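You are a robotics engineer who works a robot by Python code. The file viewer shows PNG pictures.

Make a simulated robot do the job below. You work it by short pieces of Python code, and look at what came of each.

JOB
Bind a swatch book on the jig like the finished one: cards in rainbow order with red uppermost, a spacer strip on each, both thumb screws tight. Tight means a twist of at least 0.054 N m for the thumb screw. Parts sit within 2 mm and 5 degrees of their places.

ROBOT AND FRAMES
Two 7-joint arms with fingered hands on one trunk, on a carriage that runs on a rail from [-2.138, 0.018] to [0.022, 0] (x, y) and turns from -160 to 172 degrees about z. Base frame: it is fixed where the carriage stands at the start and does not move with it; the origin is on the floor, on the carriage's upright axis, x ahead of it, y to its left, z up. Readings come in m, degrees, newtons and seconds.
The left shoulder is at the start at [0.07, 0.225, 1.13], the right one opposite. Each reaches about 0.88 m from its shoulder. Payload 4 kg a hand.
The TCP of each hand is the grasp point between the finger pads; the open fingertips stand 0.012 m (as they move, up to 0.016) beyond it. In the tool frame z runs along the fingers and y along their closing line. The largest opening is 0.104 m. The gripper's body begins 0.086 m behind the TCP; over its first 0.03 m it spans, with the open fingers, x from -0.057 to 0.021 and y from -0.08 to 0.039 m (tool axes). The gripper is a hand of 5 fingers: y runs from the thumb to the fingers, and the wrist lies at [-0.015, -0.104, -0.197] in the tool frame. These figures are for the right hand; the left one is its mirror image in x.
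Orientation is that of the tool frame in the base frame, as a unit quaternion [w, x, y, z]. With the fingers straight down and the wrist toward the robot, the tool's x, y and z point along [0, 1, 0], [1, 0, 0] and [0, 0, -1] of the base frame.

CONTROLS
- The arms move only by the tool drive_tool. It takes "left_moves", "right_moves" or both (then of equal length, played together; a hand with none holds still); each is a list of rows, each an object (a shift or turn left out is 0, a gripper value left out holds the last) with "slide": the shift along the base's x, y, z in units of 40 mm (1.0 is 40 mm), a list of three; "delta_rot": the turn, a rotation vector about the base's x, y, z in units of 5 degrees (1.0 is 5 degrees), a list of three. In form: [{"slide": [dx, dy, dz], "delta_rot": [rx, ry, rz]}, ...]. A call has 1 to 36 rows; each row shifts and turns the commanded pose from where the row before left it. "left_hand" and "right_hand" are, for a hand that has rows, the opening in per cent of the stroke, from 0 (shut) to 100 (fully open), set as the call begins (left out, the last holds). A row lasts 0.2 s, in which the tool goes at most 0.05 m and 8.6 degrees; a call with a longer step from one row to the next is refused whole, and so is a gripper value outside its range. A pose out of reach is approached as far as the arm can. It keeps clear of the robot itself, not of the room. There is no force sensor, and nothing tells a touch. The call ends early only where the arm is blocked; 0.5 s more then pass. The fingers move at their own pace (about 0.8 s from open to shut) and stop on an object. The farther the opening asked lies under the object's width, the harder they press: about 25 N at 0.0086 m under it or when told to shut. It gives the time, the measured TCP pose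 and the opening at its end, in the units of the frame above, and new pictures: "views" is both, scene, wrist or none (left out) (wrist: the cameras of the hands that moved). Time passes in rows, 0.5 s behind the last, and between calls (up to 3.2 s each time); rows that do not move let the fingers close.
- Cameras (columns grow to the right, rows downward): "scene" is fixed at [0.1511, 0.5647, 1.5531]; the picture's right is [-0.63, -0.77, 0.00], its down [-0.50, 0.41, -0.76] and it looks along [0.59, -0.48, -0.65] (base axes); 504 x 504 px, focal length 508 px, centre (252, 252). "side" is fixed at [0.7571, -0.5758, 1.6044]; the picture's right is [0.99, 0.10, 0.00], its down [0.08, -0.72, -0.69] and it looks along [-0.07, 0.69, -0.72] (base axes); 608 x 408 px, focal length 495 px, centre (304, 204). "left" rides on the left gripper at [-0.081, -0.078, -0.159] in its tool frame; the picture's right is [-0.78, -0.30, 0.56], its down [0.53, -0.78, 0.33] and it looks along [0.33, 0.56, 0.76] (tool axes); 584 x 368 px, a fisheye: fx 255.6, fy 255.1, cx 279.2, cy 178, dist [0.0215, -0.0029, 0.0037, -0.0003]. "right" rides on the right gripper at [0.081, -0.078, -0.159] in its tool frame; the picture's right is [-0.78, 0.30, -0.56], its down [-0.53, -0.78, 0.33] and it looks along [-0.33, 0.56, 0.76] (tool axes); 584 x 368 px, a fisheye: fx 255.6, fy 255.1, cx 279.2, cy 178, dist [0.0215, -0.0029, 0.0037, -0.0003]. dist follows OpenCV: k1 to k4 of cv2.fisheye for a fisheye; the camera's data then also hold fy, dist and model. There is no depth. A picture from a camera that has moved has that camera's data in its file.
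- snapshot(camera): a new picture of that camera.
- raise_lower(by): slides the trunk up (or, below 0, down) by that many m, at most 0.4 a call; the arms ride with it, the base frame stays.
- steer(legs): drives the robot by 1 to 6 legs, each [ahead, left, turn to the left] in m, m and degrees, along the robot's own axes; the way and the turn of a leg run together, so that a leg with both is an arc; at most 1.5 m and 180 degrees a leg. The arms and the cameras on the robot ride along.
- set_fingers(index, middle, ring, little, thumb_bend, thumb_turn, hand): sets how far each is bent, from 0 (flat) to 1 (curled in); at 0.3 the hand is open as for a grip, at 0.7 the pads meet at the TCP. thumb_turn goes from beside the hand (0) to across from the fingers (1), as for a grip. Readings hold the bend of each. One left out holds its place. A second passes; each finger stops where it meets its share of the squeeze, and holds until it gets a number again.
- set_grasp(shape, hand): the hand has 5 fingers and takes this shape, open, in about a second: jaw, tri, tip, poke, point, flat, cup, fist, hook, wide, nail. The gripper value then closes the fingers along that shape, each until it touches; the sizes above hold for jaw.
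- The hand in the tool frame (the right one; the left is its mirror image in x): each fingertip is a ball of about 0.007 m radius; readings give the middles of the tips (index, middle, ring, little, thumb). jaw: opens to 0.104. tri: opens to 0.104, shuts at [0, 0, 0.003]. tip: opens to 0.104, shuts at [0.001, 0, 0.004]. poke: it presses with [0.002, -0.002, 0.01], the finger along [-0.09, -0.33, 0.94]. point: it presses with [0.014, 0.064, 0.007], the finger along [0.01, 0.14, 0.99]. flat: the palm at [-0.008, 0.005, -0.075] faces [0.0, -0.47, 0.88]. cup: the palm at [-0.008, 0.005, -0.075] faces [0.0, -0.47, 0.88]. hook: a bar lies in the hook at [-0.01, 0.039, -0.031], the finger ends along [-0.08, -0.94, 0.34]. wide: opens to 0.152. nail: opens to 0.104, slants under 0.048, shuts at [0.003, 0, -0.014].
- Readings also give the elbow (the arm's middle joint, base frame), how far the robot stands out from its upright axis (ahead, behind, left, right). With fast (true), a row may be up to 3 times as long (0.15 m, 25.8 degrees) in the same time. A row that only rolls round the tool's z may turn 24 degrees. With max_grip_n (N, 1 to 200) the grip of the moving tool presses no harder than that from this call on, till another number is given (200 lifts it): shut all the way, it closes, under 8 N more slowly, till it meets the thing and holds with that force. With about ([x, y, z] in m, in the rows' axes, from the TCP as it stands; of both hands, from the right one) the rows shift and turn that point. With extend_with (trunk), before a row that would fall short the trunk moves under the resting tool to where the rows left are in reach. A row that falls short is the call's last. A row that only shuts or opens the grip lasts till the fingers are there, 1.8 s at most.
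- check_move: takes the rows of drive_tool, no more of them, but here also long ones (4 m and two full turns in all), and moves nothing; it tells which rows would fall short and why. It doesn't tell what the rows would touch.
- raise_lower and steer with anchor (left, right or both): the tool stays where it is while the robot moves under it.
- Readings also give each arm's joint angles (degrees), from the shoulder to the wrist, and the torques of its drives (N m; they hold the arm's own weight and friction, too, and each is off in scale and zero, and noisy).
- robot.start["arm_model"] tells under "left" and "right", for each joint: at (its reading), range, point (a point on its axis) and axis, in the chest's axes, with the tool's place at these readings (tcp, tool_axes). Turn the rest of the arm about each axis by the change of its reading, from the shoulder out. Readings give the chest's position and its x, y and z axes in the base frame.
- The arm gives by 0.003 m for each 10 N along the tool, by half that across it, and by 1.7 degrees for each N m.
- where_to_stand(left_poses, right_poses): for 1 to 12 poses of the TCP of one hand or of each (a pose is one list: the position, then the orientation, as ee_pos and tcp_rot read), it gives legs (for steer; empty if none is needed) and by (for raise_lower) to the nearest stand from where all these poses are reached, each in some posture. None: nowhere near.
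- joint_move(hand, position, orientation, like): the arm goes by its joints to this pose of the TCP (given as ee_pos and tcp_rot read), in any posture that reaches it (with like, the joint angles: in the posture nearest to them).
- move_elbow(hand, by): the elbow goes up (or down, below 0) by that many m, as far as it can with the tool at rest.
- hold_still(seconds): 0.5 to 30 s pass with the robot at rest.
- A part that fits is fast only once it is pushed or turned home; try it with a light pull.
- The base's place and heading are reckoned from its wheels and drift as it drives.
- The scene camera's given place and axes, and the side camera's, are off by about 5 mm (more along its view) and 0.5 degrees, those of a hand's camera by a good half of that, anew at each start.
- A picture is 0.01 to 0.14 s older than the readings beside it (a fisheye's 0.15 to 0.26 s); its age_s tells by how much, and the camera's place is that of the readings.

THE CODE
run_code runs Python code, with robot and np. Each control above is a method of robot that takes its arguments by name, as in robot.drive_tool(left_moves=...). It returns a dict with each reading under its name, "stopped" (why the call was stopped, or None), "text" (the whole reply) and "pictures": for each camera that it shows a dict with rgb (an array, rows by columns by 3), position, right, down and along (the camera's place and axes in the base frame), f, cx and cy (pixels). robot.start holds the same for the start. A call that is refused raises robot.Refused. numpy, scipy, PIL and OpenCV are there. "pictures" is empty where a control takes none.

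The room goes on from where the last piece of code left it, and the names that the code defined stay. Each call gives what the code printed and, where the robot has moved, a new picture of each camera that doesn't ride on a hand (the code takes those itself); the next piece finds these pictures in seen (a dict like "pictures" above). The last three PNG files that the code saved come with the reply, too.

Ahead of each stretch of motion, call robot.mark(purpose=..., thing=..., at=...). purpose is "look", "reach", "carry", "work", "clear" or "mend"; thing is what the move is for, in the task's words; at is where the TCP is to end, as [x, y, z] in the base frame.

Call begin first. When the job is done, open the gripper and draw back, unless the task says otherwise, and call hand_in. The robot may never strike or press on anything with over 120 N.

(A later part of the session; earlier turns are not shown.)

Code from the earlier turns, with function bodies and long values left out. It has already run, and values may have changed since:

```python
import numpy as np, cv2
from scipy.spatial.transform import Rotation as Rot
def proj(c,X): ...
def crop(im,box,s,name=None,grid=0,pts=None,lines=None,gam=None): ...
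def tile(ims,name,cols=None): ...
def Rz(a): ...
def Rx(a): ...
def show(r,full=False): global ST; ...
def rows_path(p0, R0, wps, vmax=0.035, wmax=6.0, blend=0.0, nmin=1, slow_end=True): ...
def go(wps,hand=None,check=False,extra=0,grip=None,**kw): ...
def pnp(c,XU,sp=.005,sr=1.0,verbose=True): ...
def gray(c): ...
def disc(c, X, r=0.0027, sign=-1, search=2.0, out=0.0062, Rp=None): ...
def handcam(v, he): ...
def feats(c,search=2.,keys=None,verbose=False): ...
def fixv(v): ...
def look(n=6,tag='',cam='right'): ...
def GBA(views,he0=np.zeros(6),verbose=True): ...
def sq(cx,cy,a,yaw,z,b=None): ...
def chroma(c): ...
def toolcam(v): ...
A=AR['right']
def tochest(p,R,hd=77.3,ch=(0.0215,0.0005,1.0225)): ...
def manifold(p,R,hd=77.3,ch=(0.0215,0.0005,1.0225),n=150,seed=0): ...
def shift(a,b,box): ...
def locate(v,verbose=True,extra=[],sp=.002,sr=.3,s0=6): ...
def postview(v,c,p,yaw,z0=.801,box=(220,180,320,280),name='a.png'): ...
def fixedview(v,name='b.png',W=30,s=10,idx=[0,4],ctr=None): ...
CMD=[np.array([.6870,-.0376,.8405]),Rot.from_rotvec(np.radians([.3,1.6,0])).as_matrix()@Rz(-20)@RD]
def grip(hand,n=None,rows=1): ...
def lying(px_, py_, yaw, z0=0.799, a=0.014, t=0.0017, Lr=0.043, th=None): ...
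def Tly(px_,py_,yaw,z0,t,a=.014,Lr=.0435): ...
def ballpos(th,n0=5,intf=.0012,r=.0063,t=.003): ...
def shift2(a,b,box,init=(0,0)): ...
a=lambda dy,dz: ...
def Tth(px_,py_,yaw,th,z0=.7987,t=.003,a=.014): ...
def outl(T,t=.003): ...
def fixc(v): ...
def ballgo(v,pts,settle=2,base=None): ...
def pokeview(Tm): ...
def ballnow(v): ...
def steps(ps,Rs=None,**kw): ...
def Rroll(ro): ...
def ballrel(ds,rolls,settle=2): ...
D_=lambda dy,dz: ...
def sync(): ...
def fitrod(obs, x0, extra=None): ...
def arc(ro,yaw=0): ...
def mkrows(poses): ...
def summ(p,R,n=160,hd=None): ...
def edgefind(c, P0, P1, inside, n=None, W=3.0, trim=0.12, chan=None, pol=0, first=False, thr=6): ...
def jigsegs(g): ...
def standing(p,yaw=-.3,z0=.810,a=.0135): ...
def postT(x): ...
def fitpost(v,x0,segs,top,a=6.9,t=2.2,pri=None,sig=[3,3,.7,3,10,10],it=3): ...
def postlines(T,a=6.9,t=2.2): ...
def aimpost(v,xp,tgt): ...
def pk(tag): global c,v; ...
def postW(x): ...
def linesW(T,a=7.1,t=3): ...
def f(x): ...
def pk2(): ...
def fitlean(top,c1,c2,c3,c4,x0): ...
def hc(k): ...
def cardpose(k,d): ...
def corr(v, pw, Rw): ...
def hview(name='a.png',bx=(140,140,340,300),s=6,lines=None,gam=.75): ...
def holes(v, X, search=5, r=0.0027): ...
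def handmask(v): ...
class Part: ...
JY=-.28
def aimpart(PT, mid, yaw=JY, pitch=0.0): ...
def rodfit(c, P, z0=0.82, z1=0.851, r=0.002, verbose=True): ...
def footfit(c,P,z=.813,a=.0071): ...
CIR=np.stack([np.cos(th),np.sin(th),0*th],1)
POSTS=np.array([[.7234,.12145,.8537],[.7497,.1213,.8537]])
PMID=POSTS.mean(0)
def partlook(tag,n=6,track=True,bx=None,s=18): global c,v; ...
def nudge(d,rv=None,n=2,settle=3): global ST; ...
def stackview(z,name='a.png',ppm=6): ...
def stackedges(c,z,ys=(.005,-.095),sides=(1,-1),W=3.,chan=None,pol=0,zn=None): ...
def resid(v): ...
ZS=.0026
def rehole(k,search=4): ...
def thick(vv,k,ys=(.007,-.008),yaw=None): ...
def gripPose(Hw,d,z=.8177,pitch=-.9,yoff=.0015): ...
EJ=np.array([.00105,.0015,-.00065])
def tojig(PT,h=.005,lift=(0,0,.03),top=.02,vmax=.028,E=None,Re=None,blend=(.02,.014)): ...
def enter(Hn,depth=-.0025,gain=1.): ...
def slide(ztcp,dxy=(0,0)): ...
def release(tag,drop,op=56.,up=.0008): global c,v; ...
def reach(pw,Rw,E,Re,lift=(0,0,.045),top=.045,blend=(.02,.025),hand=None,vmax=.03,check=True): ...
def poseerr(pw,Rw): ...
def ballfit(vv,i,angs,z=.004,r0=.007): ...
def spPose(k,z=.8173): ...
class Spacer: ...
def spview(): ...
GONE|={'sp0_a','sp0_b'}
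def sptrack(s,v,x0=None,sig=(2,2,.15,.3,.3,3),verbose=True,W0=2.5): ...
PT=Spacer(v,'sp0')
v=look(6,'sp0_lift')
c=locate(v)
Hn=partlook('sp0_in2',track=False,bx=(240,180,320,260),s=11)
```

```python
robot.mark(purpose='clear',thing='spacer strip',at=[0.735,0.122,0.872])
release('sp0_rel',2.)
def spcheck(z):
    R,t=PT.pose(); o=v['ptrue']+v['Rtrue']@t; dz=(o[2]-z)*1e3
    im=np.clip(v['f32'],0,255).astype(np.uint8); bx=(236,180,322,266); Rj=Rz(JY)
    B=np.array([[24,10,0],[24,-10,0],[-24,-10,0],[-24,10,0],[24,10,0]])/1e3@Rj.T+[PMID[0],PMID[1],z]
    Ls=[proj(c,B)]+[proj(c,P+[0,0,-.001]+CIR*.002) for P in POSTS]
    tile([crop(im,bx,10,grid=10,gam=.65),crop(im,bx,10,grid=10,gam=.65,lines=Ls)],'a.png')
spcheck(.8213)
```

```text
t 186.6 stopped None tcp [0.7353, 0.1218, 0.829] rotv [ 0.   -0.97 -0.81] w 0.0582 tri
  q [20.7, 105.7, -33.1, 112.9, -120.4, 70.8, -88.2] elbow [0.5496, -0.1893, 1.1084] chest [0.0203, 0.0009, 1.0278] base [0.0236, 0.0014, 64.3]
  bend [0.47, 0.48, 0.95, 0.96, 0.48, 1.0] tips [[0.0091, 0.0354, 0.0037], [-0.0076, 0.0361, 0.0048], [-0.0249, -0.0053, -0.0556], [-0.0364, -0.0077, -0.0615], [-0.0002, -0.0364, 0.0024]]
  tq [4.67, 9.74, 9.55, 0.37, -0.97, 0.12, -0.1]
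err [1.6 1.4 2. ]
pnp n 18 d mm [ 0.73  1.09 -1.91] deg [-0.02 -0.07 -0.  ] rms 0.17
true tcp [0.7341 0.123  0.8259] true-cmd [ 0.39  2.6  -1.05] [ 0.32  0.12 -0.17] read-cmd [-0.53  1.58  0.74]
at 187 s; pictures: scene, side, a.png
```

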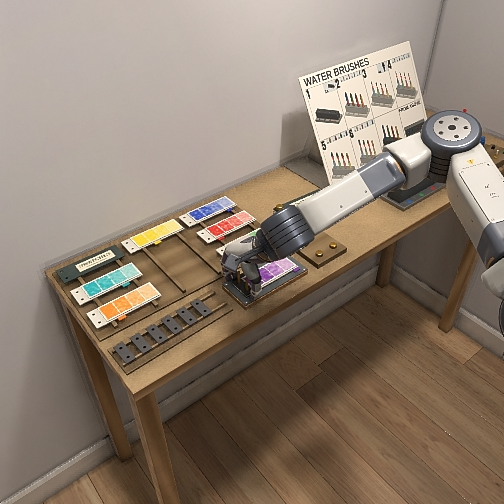

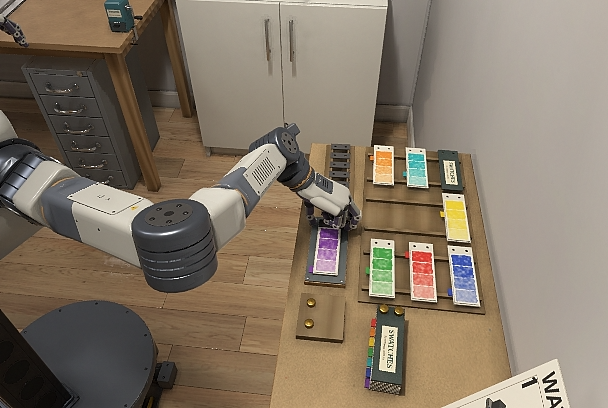

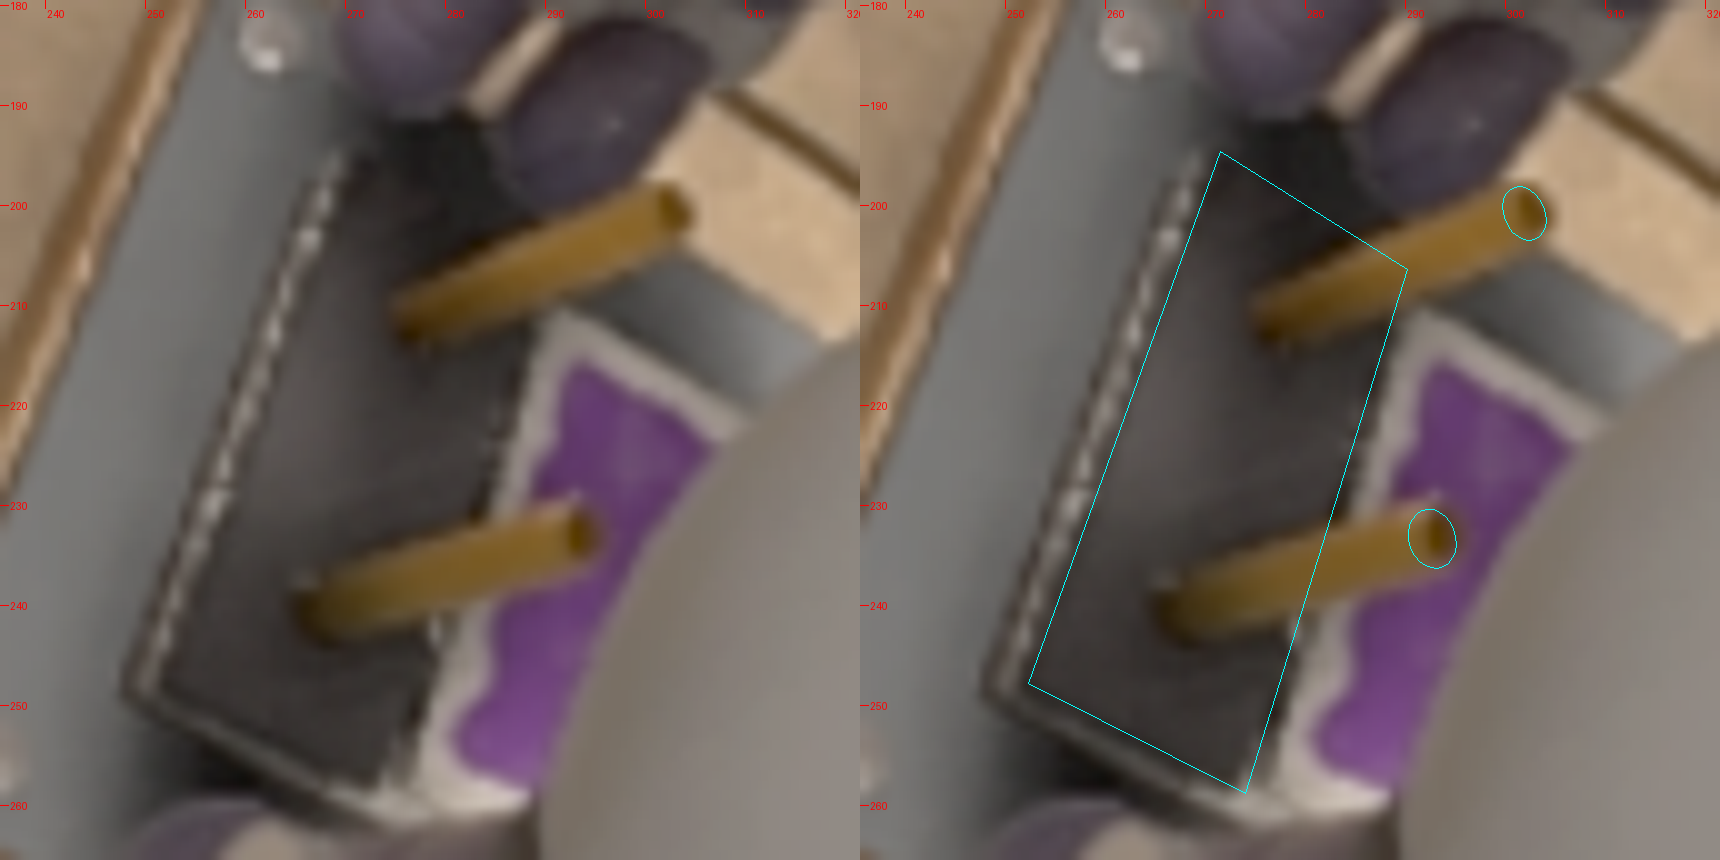

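```python
def cardH(k): 
    m=hc(k); return np.array([m+Rz(-.9)@[-.013,0,0],m+Rz(-.9)@[.013,0,0]])
Hw=cardH('blue'); pw,Rw=gripPose(Hw,.062,yoff=.0012)
robot.mark(purpose='reach',thing='blue card',at=[float(x) for x in pw])
r=reach(pw,Rw,(1.4,2.2,-1.3),(.1,0,-.1),lift=(.002,-.004,.052),top=.045,blend=(.014,.03),hand=55,vmax=.035)
v=look(6,'blue_down'); c=locate(v); e,rv=poseerr(pw,Rw); hview(); resid(v)
```

```text
t 189.7 stopped None tcp [1.0002, 0.0182, 0.8196] rotv [ 0.   -0.97 -1.13] w 0.0576 tri
  q [51.4, 71.5, -18.7, 36.8, -138.3, 64.4, -157.8] elbow [0.5883, -0.083, 0.9691] chest [0.0202, 0.0008, 1.0281] base [0.0236, 0.0014, 64.3]
  bend [0.47, 0.48, 0.95, 0.96, 0.48, 1.0] tips [[0.0091, 0.0354, 0.0037], [-0.0076, 0.0361, 0.0048], [-0.0251, -0.0067, -0.0544], [-0.0364, -0.0077, -0.0615], [-0.0002, -0.0364, 0.0024]]
  tq [8.71, 9.04, 5.86, 6.96, -0.39, -0.4, 0.07]
  rows 15 err mm [0.3 1.  0.6] deg [ 0.11 -0.07 -0.33]
pnp n 6 d mm [ 0.81  3.04 -1.5 ] deg [-0.08 -0.02  0.07] rms 0.11
true tcp [1.001  0.0198 0.8177] true-cmd [ 1.15  2.62 -1.3 ] [ 0.12  0.02 -0.19] read-cmd [ 0.17 -0.29  0.05]
pose err mm [-0.25  0.42 -0.  ] deg [ 0.02  0.02 -0.09]
tips [[1.0386, 0.027, 0.8146], [1.039, 0.0102, 0.8135], [0.9667, 0.0189, 0.8148]]
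{'yellow_a': [0.0, 0.02], 'yellow_b': [0.05, -0.04], 'red_a': [0.06, 0.09], 'red_b': [0.02, -0.06], 'blue_a': [-0.34, 0.04], 'blue_b': [0.05, -0.05]}
at 190 s; pictures: scene, side, a.png
```

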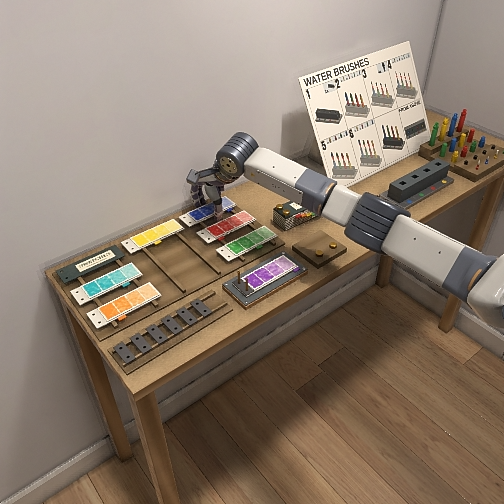

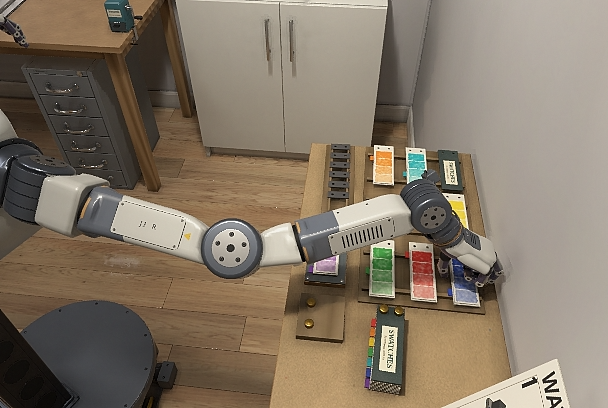

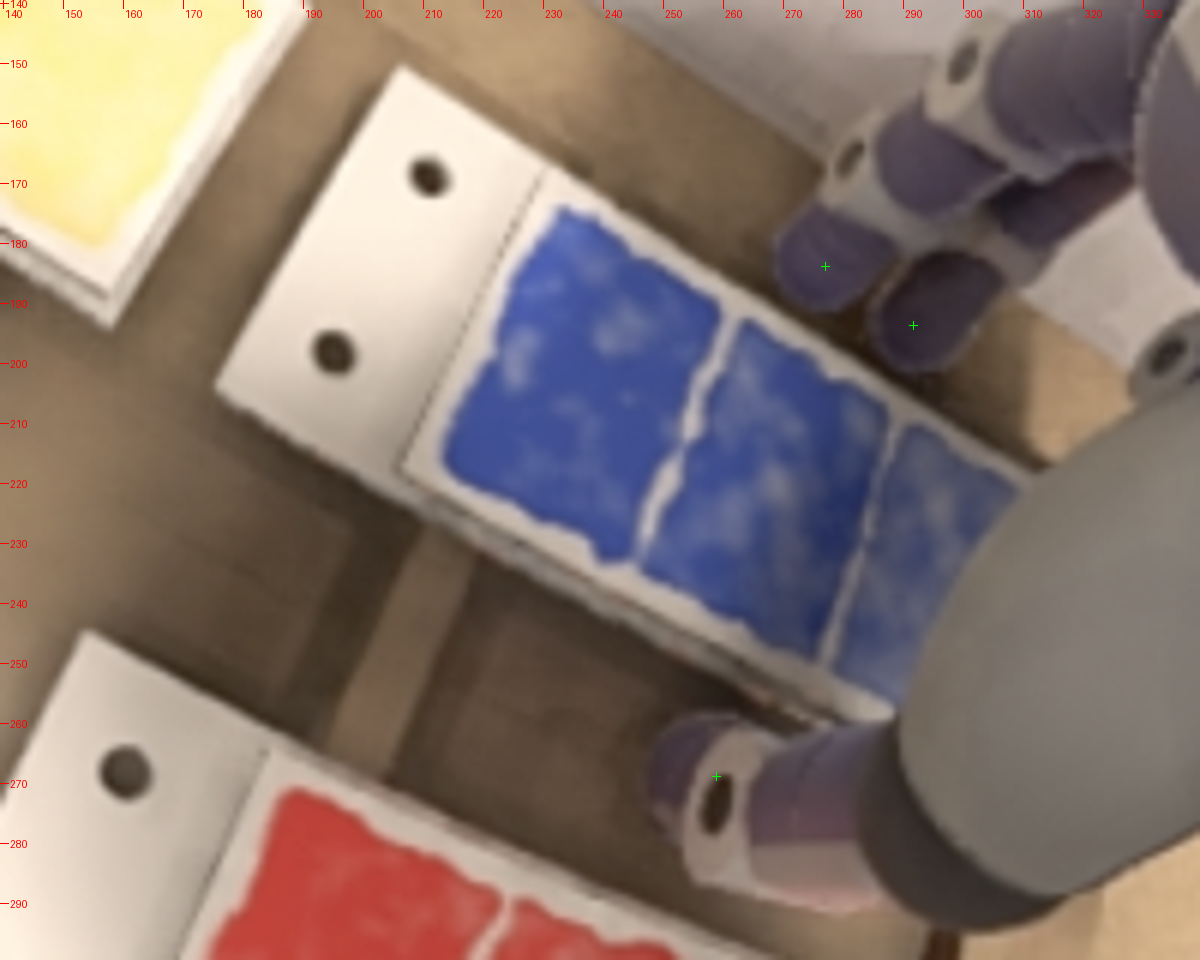

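```python
def takecard(k,Hw,d=(0,0,0),kind='card'):
    global v,c,PT,GONE
    PT=Part(v,Hw,kind,ZS); GONE|={k+'_a',k+'_b'}
    r=steps([CMD[0]+np.array(d)/1e3]*3,right_hand=40.,max_grip_n=4)
    v=look(6,k+'_grip'); c=locate(v); PT.track(v); hview()
takecard('blue',Hw)
pw_,Rw_=aimpart(PT,PMID+[0,0,.005]); wps=[(CMD[0]+[-.005,0,.05],None),(pw_-EJ+[0,0,.02],Rw_),(pw_-EJ,Rw_)]
r=go(wps,check=True,vmax=.03,blend=(.02,.014))
```

```text
t 191.1 stopped None tcp [1.0004, 0.0183, 0.8199] rotv [ 0.   -0.97 -1.13] w 0.0444 tri
  q [51.5, 71.5, -18.7, 36.9, -138.3, 64.4, -157.8] elbow [0.5883, -0.083, 0.9691] chest [0.0203, 0.0009, 1.0281] base [0.0236, 0.0014, 64.3]
  bend [0.53, 0.53, 0.99, 1.0, 0.53, 1.0] tips [[0.0073, 0.0293, 0.0037], [-0.0085, 0.0286, 0.0044], [-0.0248, -0.0064, -0.063], [-0.0367, -0.007, -0.0664], [0.0005, -0.0308, 0.0037]]
  tq [8.61, 8.77, 5.2, 6.79, -0.42, -0.41, -0.02]
err [0.5 1.1 0.9]
pnp n 4 d mm [ 0.5   2.14 -2.28] deg [ 0.12 -0.04  0.05] rms 0.02
true tcp [1.0009 0.0196 0.817 ] true-cmd [ 1.    2.37 -2.04] [ 0.33 -0.02 -0.22] read-cmd [ 0.3  -0.19  0.37]
track [ 0.36  0.4  -0.    0.12 -0.01  0.1 ] sd [0.02 0.02 0.02 0.04 0.03 0.03] cc 0.996 holes(tool mm) [[61.94, -11.15, 1.7], [61.93, 14.84, 2.16]]
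tips [[1.0323, 0.025, 0.8138], [1.0314, 0.0092, 0.813], [0.9721, 0.0193, 0.8128]]
13 every row is in reach
right fingertips at the last pose, as now bent (base frame): [[0.763, 0.066, 0.859], [0.763, 0.05, 0.859], [0.726, 0.033, 0.924], [0.725, 0.021, 0.929], [0.703, 0.059, 0.859]]
at 191 s; pictures: scene, side, a.png
```

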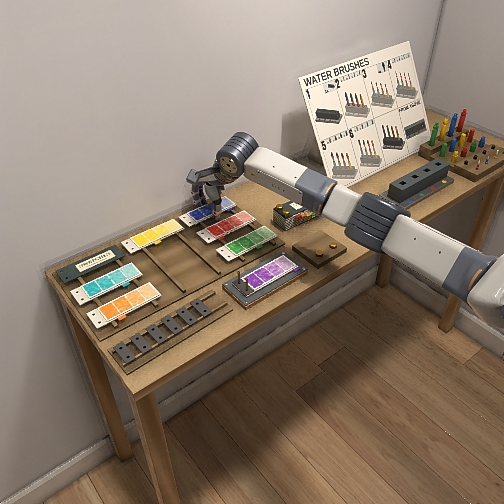

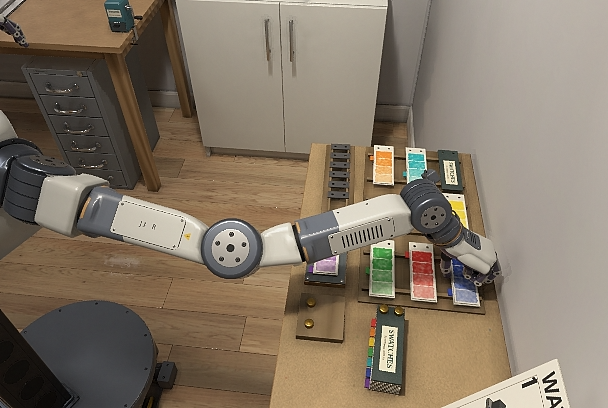

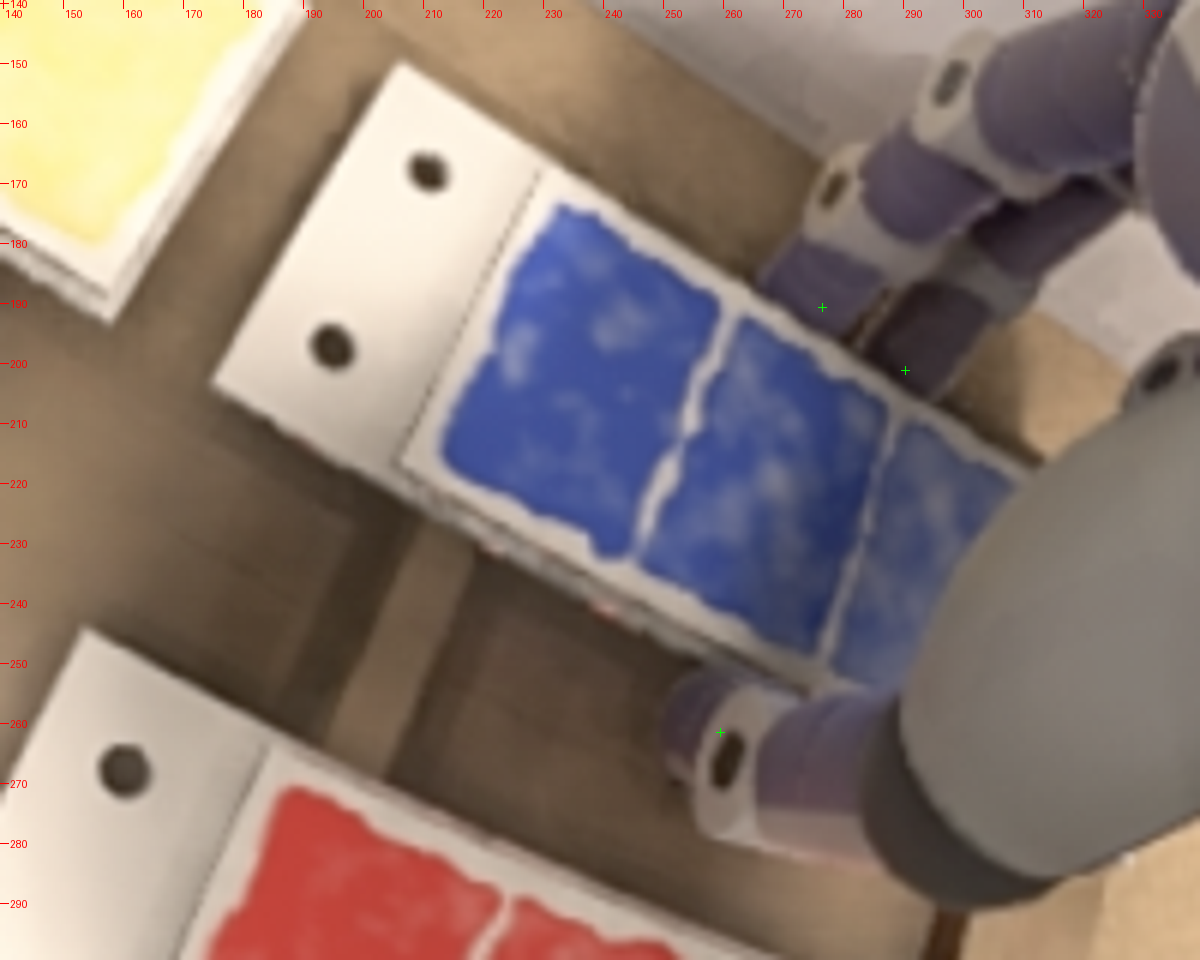

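```python
def simpath(q0,p0,R0,wps,hd=None,ch=None,show_=True,**kw):
    hd=hd or ST['robot x, y, heading'][2]; ch=np.array(ch if ch is not None else ST['chest position'])
    rows,_,_=rows_path(p0,R0,wps,**kw); p=np.array(p0); R=R0; q=np.array(q0,float); out=[]
    for rw in rows:
        for k in range(3):
            p=p+np.array(rw['slide'])*.04/3; R=Rot.from_rotvec(np.radians(rw['delta_rot'])*5/3).as_matrix()@R
            q,e=A.ik(*tochest(p,R,hd,ch),q,mar=1)
        el=Rz(hd)@A.fk(q)[2][3]+ch; out.append((q.copy(),el,e))
        if show_: print(p.round(3),q.round(0),el.round(2),'%.4f'%e)
    return out
o=simpath(ST['right_joint angles'],CMD[0],CMD[1],wps,vmax=.03,blend=(.02,.014))
print()
o=simpath([20.7,105.7,-33.1,112.9,-120.4,70.8,-88.2],[.7337,.1204,.827],CMD[1],[(np.array([.735,.116,.879]),None),(CMD[0]+[0,0,.045],None),(CMD[0],None)],vmax=.035,blend=(.014,.03))
print(A.P.round(3),A.A.round(2),A.at)
```

```text
[0.999 0.017 0.829] [  53.   72.  -19.   37. -138.   65. -159.] [ 0.59 -0.08  0.98] 0.0000
[0.997 0.017 0.851] [  55.   73.  -19.   38. -140.   68. -159.] [ 0.59 -0.08  0.98] 0.0000
[0.977 0.02  0.87 ] [  47.   77.  -17.   48. -134.   72. -153.] [ 0.58 -0.11  0.99] 0.0000
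[0.948 0.024 0.871] [  27.   87.  -14.   61. -121.   69. -142.] [ 0.57 -0.16  1.02] 0.0000
[0.919 0.029 0.873] [  20.  100.  -26.   71. -107.   60. -130.] [ 0.56 -0.18  1.08] 0.0000
[0.89  0.034 0.874] [  22.  106.  -35.   80. -105.   57. -123.] [ 0.54 -0.19  1.11] 0.0000
[0.861 0.038 0.875] [  24.  110.  -39.   87. -105.   56. -117.] [ 0.53 -0.2   1.13] 0.0000
[0.832 0.043 0.877] [  26.  114.  -42.   95. -106.   56. -111.] [ 0.52 -0.21  1.15] 0.0000
[0.803 0.047 0.878] [  27.  117.  -44.  102. -107.   56. -106.] [ 0.51 -0.21  1.16] 0.0000
[0.773 0.052 0.879] [  28.  120.  -44.  108. -108.   57. -101.] [ 0.5  -0.22  1.17] 0.0000
[0.744 0.056 0.881] [  29.  122.  -45.  114. -109.   59.  -96.] [ 0.49 -0.22  1.18] 0.0000
[0.733 0.058 0.869] [  29.  122.  -46.  117. -111.   59.  -93.] [ 0.49 -0.22  1.18] 0.0000
[0.733 0.058 0.861] [  29.  121.  -47.  117. -113.   58.  -92.] [ 0.49 -0.22  1.18] 0.0000

[0.734 0.119 0.839] [  21.  107.  -33.  113. -119.   71.  -89.] [ 0.54 -0.19  1.12] 0.0000
[0.735 0.117 0.863] [  23.  109.  -31.  113. -115.   72.  -92.] [ 0.54 -0.2   1.13] 0.0000
[0.756 0.108 0.878] [  24.  110.  -31.  109. -113.   70.  -97.] [ 0.53 -0.2   1.13] 0.0000
[0.788 0.096 0.876] [  24.  109.  -33.  103. -112.   67. -102.] [ 0.53 -0.2   1.13] 0.0000
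[0.819 0.085 0.874] [  23.  108.  -33.   96. -111.   65. -107.] [ 0.54 -0.19  1.12] 0.0000
[0.85  0.073 0.872] [  22.  105.  -32.   89. -110.   63. -113.] [ 0.55 -0.19  1.11] 0.0000
[0.881 0.062 0.871] [  21.  102.  -28.   81. -110.   63. -120.] [ 0.55 -0.18  1.09] 0.0000
[0.912 0.05  0.869] [  20.   96.  -21.   72. -113.   65. -128.] [ 0.56 -0.17  1.06] 0.0000
[0.943 0.038 0.867] [  27.   84.  -11.   62. -126.   72. -141.] [ 0.57 -0.15  1.  ] 0.0000
[0.974 0.027 0.865] [  44.   76.  -14.   50. -136.   72. -152.] [ 0.58 -0.11  0.98] 0.0000
[0.999 0.018 0.849] [  56.   71.  -17.   37. -142.   68. -160.] [ 0.59 -0.08  0.98] 0.0000
[1.    0.017 0.827] [  53.   71.  -16.   36. -141.   65. -160.] [ 0.59 -0.08  0.97] 0.0000
[1.    0.017 0.819] [  51.   71.  -16.   36. -140.   64. -159.] [ 0.59 -0.08  0.97] 0.0000
[[ 0.07  -0.155  0.   ]
 [ 0.07  -0.225  0.   ]
 [ 0.164 -0.259  0.02 ]
 [ 0.389 -0.321  0.072]
 [ 0.446 -0.244  0.114]
 [ 0.531 -0.061  0.196]
 [ 0.564 -0.061  0.152]] [[ 0.   -1.    0.  ]
 [ 0.2   0.   -0.98]
 [ 0.92 -0.34  0.19]
 [-0.29 -0.28  0.92]
 [ 0.39  0.84  0.38]
 [-0.67  0.54 -0.51]
 [ 0.6   0.   -0.8 ]] [ 101.77   19.61  -72.96   81.42 -114.64   93.85 -122.61]
at 191 s; pictures: none, as the robot has not moved
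```

```python
robot.mark(purpose='carry',thing='blue card',at=[0.735,0.06,0.827])
EJ=np.array([.0006,.0018,-.0003]); RJ=np.array([.05,.25,-.15])
r=tojig(PT,lift=(-.004,0,.05),vmax=.03)
Hn=partlook('blue_al1')
```

```text
t 194.2 stopped None tcp [0.7326, 0.0573, 0.86] rotv [ 0.16 -1.3  -0.16] w 0.0447 tri
  q [32.9, 119.4, -47.6, 116.8, -113.4, 61.2, -93.4] elbow [0.4938, -0.2332, 1.1585] chest [0.0214, -0.0009, 1.0225] base [0.0236, 0.0014, 64.3]
  bend [0.53, 0.53, 1.0, 1.0, 0.52, 1.0] tips [[0.0084, 0.0287, 0.0046], [-0.0085, 0.0286, 0.0044], [-0.0251, -0.0055, -0.063], [-0.0375, -0.0067, -0.0683], [-0.0001, -0.0299, 0.003]]
  tq [1.64, 8.49, 9.89, -0.98, -0.78, 0.14, -0.07]
  rows 15 err mm [-1.2 -0.3 -0.9] deg [ 0.19 -0.05 -0.04]
pnp n 16 d mm [ 1.38  1.53 -1.34] deg [ 0.08 -0.   -0.05] rms 0.3
true tcp [0.7346 0.0586 0.8602] true-cmd [ 0.8   0.99 -0.67] [ 0.34 -0.04 -0.13] read-cmd [-0.52 -0.68  0.78]
track [-0.04  0.77 -0.29 -0.58  1.49  0.3 ] sd [0.02 0.02 0.03 0.04 0.04 0.03] cc 0.991 holes(tool mm) [[61.5, -10.61, -0.05], [61.42, 15.39, 0.09]]
holes-posts mm [[0.84, -1.26, 6.66], [0.54, -1.31, 7.1]] mean [ 0.69 -1.28  6.88] rot [ 1.79 -0.99 -0.44]
at 194 s; pictures: scene, side, a.png
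```

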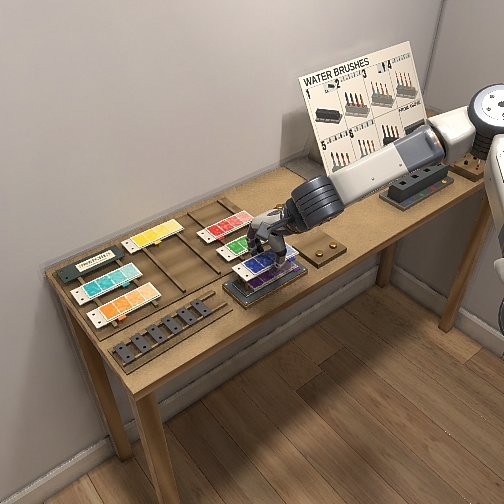

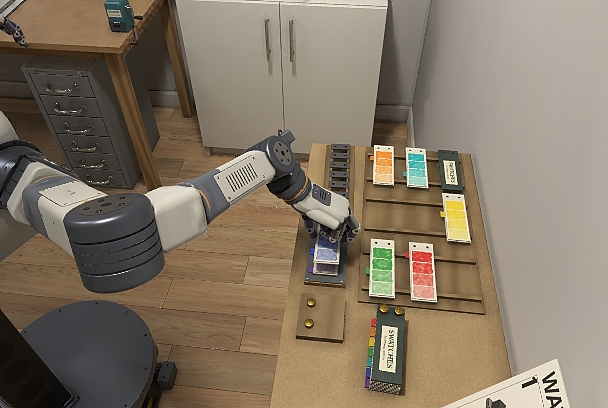

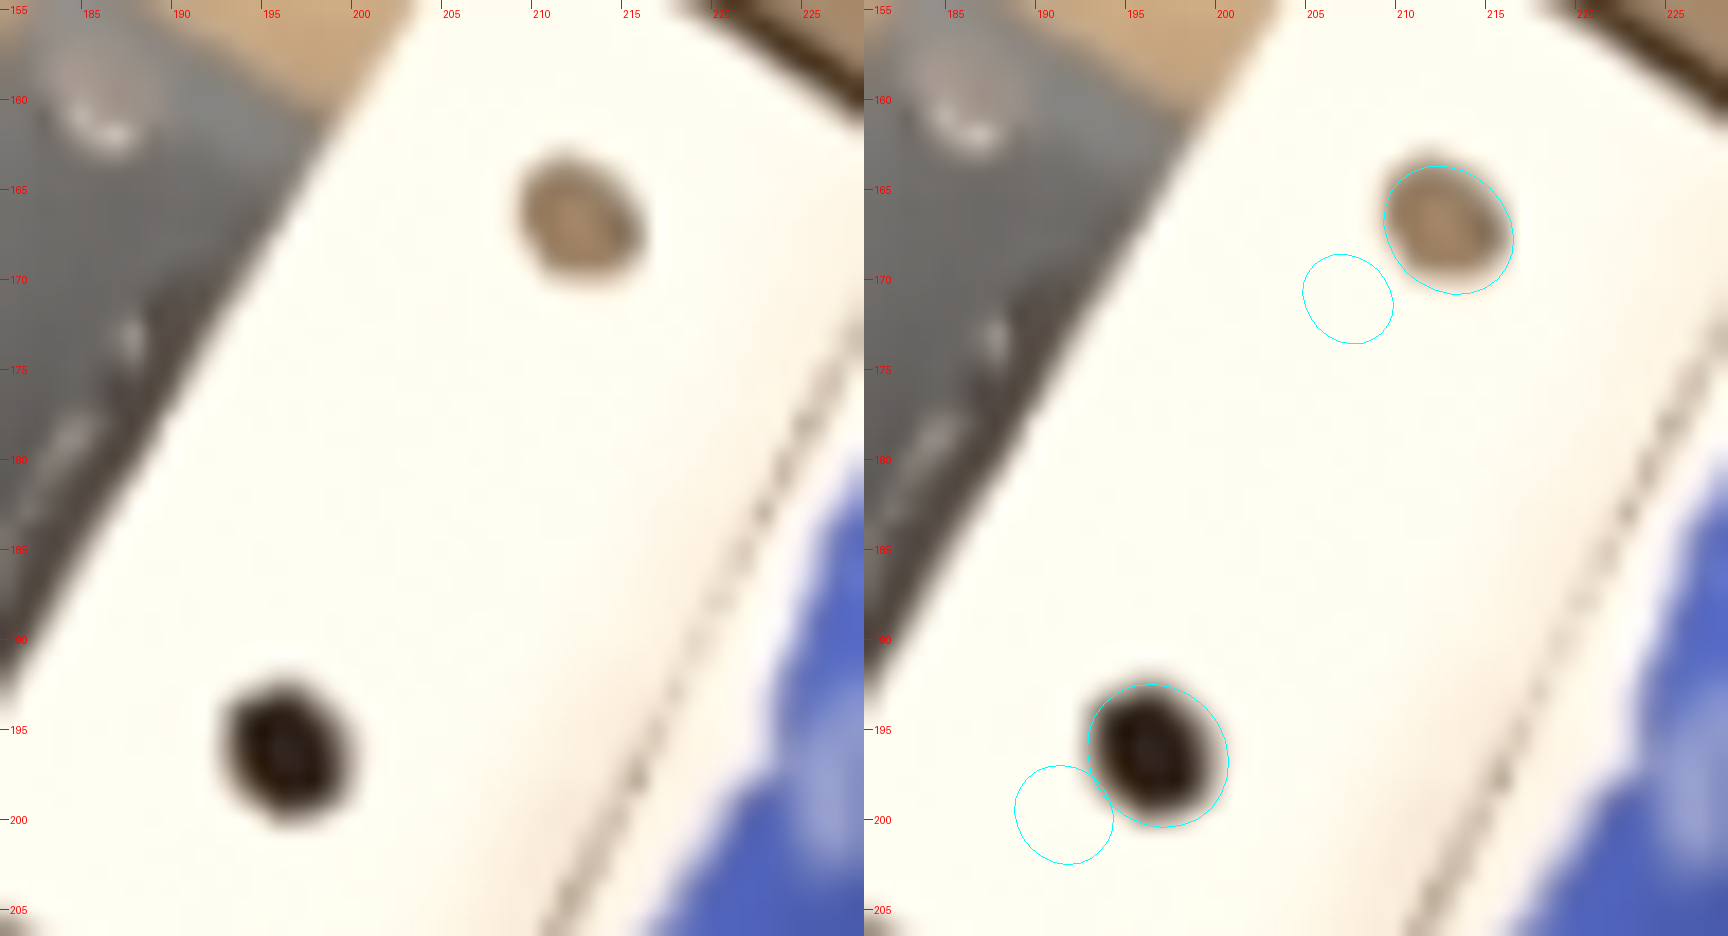

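```python
def align(Hn,h=.004):
    e=(Hn-POSTS).mean(0); R,t=PT.pose(); rv=np.degrees(Rot.from_matrix(v['Rtrue']@R@Rz(JY).T).as_rotvec())
    dR=Rot.from_rotvec(-np.radians(rv)).as_matrix(); arm=Hn.mean(0)-v['ptrue']
    d=-(e-[0,0,h])-(dR@arm-arm); p=CMD[0]+d; Rn=dR@CMD[1]
    return steps([p]*3,Rs=[Rn]*3)
r=align(Hn,.0045)
Hn=partlook('blue_al2')
```

```text
t 195.1 stopped None tcp [0.7338, 0.0598, 0.8608] rotv [-1.46 -0.16 -0.16] w 0.0447 tri
  q [31.5, 118.3, -45.6, 115.6, -111.7, 63.4, -95.5] elbow [0.4993, -0.2246, 1.1567] chest [0.0213, -0.001, 1.0225] base [0.0236, 0.0014, 64.3]
  bend [0.53, 0.53, 1.0, 1.0, 0.52, 1.0] tips [[0.0084, 0.0287, 0.0046], [-0.0085, 0.0286, 0.0044], [-0.0251, -0.0055, -0.063], [-0.0375, -0.0067, -0.0683], [-0.0001, -0.0299, 0.003]]
  tq [2.44, 8.85, 9.38, -1.03, -0.78, 0.14, -0.03]
err [0.5 0.9 0.3]
pnp n 14 d mm [ 0.28  1.35 -1.41] deg [ 0.03  0.13 -0.04] rms 0.09
true tcp [0.7338 0.0598 0.8586] true-cmd [ 0.52  0.89 -1.89] [ 0.51  0.34 -0.29] read-cmd [ 0.64 -0.49 -0.28]
track [-0.    0.76 -0.33 -0.62  1.55  0.27] sd [0.02 0.02 0.03 0.03 0.05 0.03] cc 0.992 holes(tool mm) [[61.53, -10.65, -0.15], [61.45, 15.35, -0.03]]
holes-posts mm [[-0.02, -0.06, 3.62], [-0.32, -0.09, 3.46]] mean [-0.17 -0.07  3.54] rot [ 0.23  0.35 -0.4 ]
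at 195 s; pictures: scene, side, a.png
```

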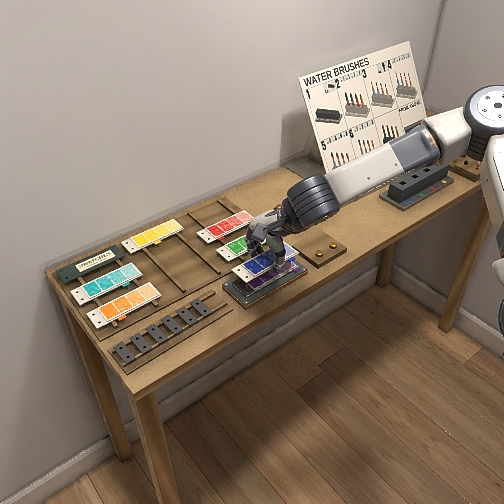

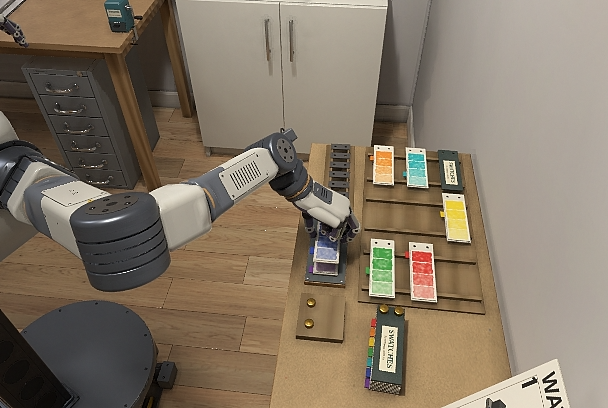

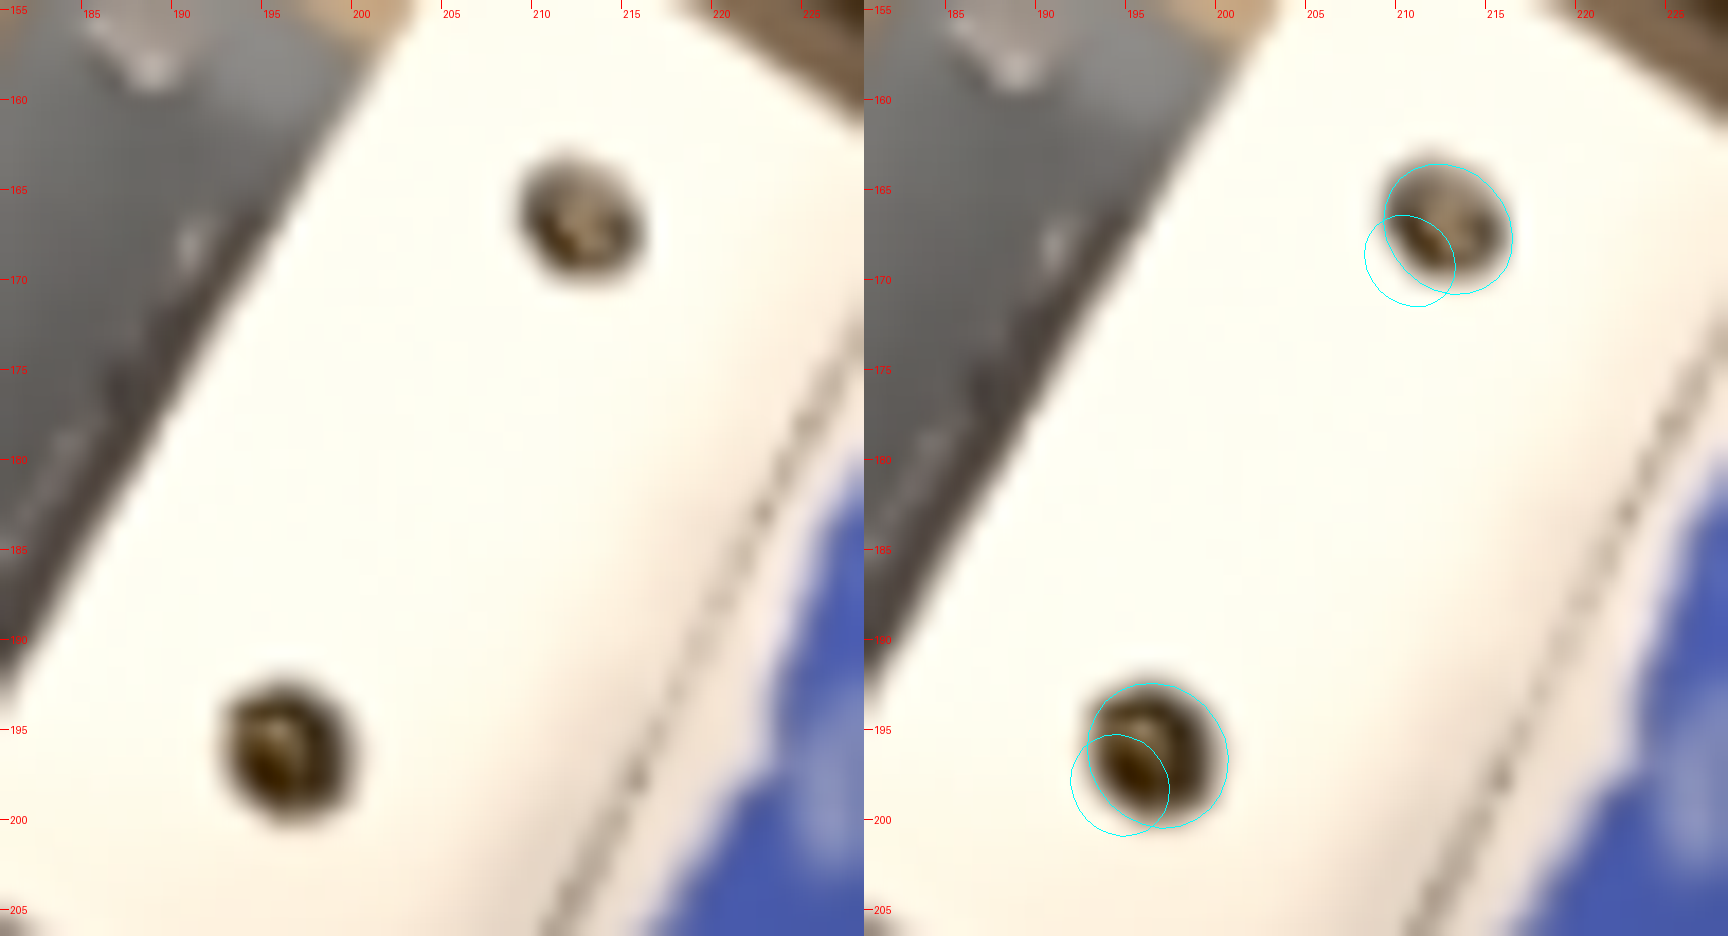

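```python
def thread(Hn,zseat,drift=(.4,-.4)):
    # trims the last error, goes slowly over the tips and on down till the part's origin is at zseat
    e=(Hn-POSTS).mean(0); d=-np.r_[e[:2],0]; D=Hn[:,2].mean()-zseat; zs=[]; z=0
    while z<D-1e-6:
        h=e[2]-z; st=.002 if h>-.001 else .0065
        st=min(st,max(.002,(D-z)*.6)); z=min(D,z+st); zs.append(z)
    p=CMD[0]+d
    return steps([p+[drift[0]/1e3*max(0,z-.006)/.025,drift[1]/1e3*max(0,z-.006)/.025,-z] for z in zs+[D,D]])
r=thread(Hn,.8244)
Hn=partlook('blue_in2',bx=(176,130,246,210),s=12)
```

```text
t 197.4 stopped None tcp [0.7347, 0.0586, 0.8283] rotv [-1.7  -0.57 -0.32] w 0.0448 tri
  q [30.0, 116.0, -48.6, 116.0, -117.0, 61.5, -91.1] elbow [0.5074, -0.2216, 1.1476] chest [0.0214, -0.001, 1.0225] base [0.0236, 0.0014, 64.3]
  bend [0.53, 0.53, 1.0, 1.0, 0.52, 1.0] tips [[0.0084, 0.0287, 0.0046], [-0.0085, 0.0286, 0.0044], [-0.0251, -0.0055, -0.063], [-0.0375, -0.0067, -0.0683], [-0.0001, -0.0299, 0.003]]
  tq [2.26, 9.37, 9.33, 0.1, -0.74, 0.19, -0.02]
err [0.8 0.  0.7]
pnp n 12 d mm [-0.35  1.83 -1.72] deg [-0.02  0.08  0.05] rms 0.15
true tcp [0.7346 0.0606 0.8267] true-cmd [ 0.77  2.02 -0.95] [ 0.25 -0.05 -0.28] read-cmd [1.26 0.16 0.86]
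track [-0.26  0.76 -0.54 -0.71  3.14  0.22] sd [0.02 0.02 0.03 0.04 0.07 0.03] cc 0.991 holes(tool mm) [[61.13, -10.72, -2.05], [61.08, 15.28, -1.97]]
holes-posts mm [[0.76, 0.37, -26.72], [0.46, 0.37, -26.66]] mean [  0.61   0.37 -26.69] rot [ 1.56 -0.13 -0.33]
at 197 s; pictures: scene, side, a.png
```

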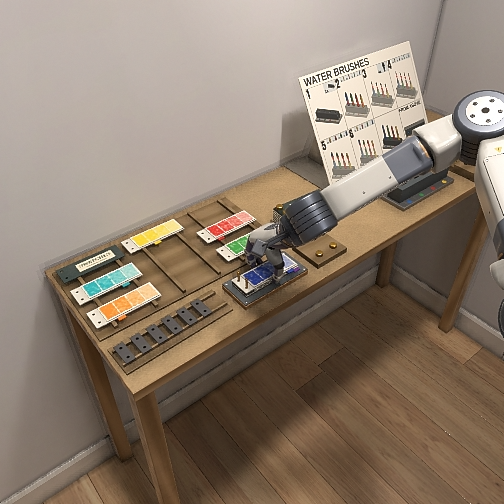

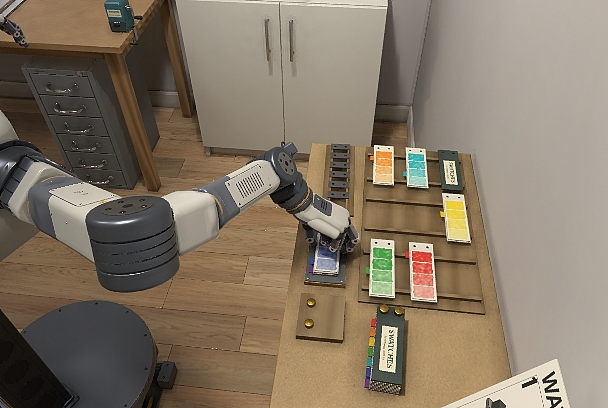

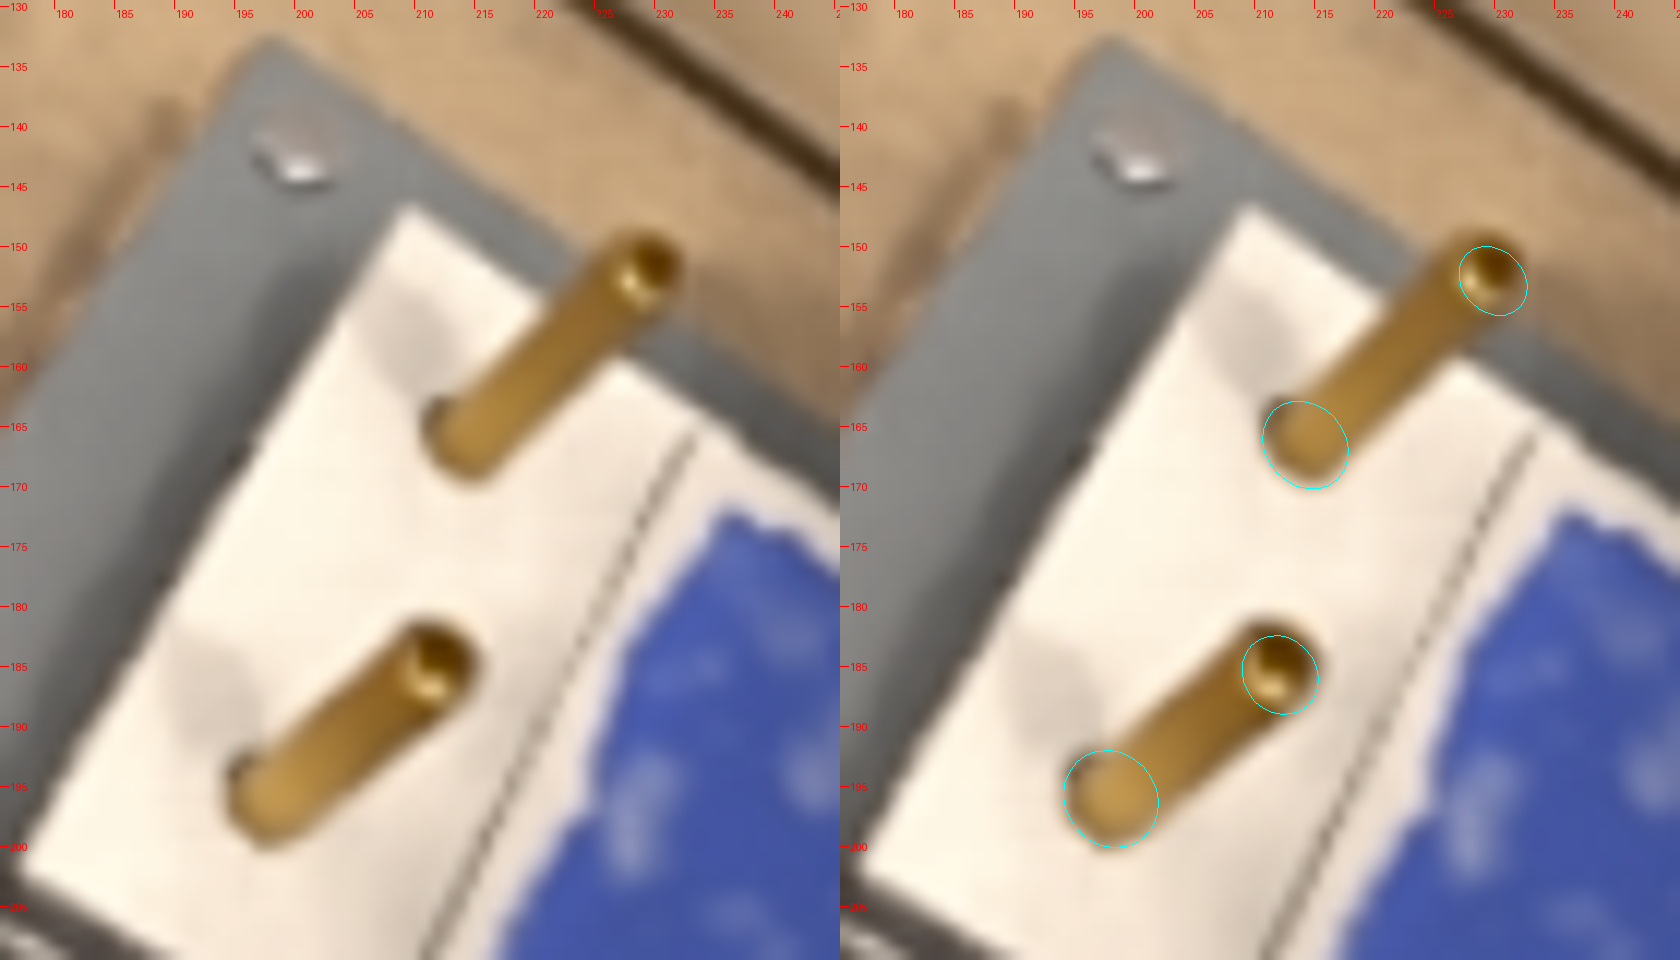

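```python
robot.mark(purpose='clear',thing='blue card',at=[0.735,0.06,0.866])
release('blue_rel',1.); stackview(.8241)
```

```text
t 199.2 stopped None tcp [0.7347, 0.059, 0.8285] rotv [-1.7  -0.57 -0.32] w 0.058 tri
  q [30.0, 116.1, -48.5, 116.0, -116.9, 61.5, -91.2] elbow [0.5074, -0.2216, 1.1476] chest [0.0214, -0.001, 1.0225] base [0.0236, 0.0014, 64.3]
  bend [0.47, 0.48, 0.95, 0.96, 0.48, 1.0] tips [[0.0088, 0.0362, 0.0031], [-0.0079, 0.036, 0.0034], [-0.0248, -0.0067, -0.0542], [-0.036, -0.0086, -0.062], [-0.0007, -0.037, 0.0033]]
  tq [1.79, 9.4, 9.12, -0.05, -0.9, 0.21, -0.06]
err [0.8 0.4 0.1]
pnp n 14 d mm [ 1.92  0.87 -0.95] deg [ 0.1   0.08 -0.05] rms 0.22
true tcp [0.7347 0.0606 0.8276] true-cmd [ 0.82  1.97 -0.79] [ 0.24 -0.03 -0.27] read-cmd [-0.8   0.88  0.43]
cc 0.99 origin-posts [ -0.38   0.59 825.02] mid-ref [ -0.19   0.59 824.7 ] rot [0.31 0.66 0.18]
at 199 s; pictures: scene, side, a.png
```

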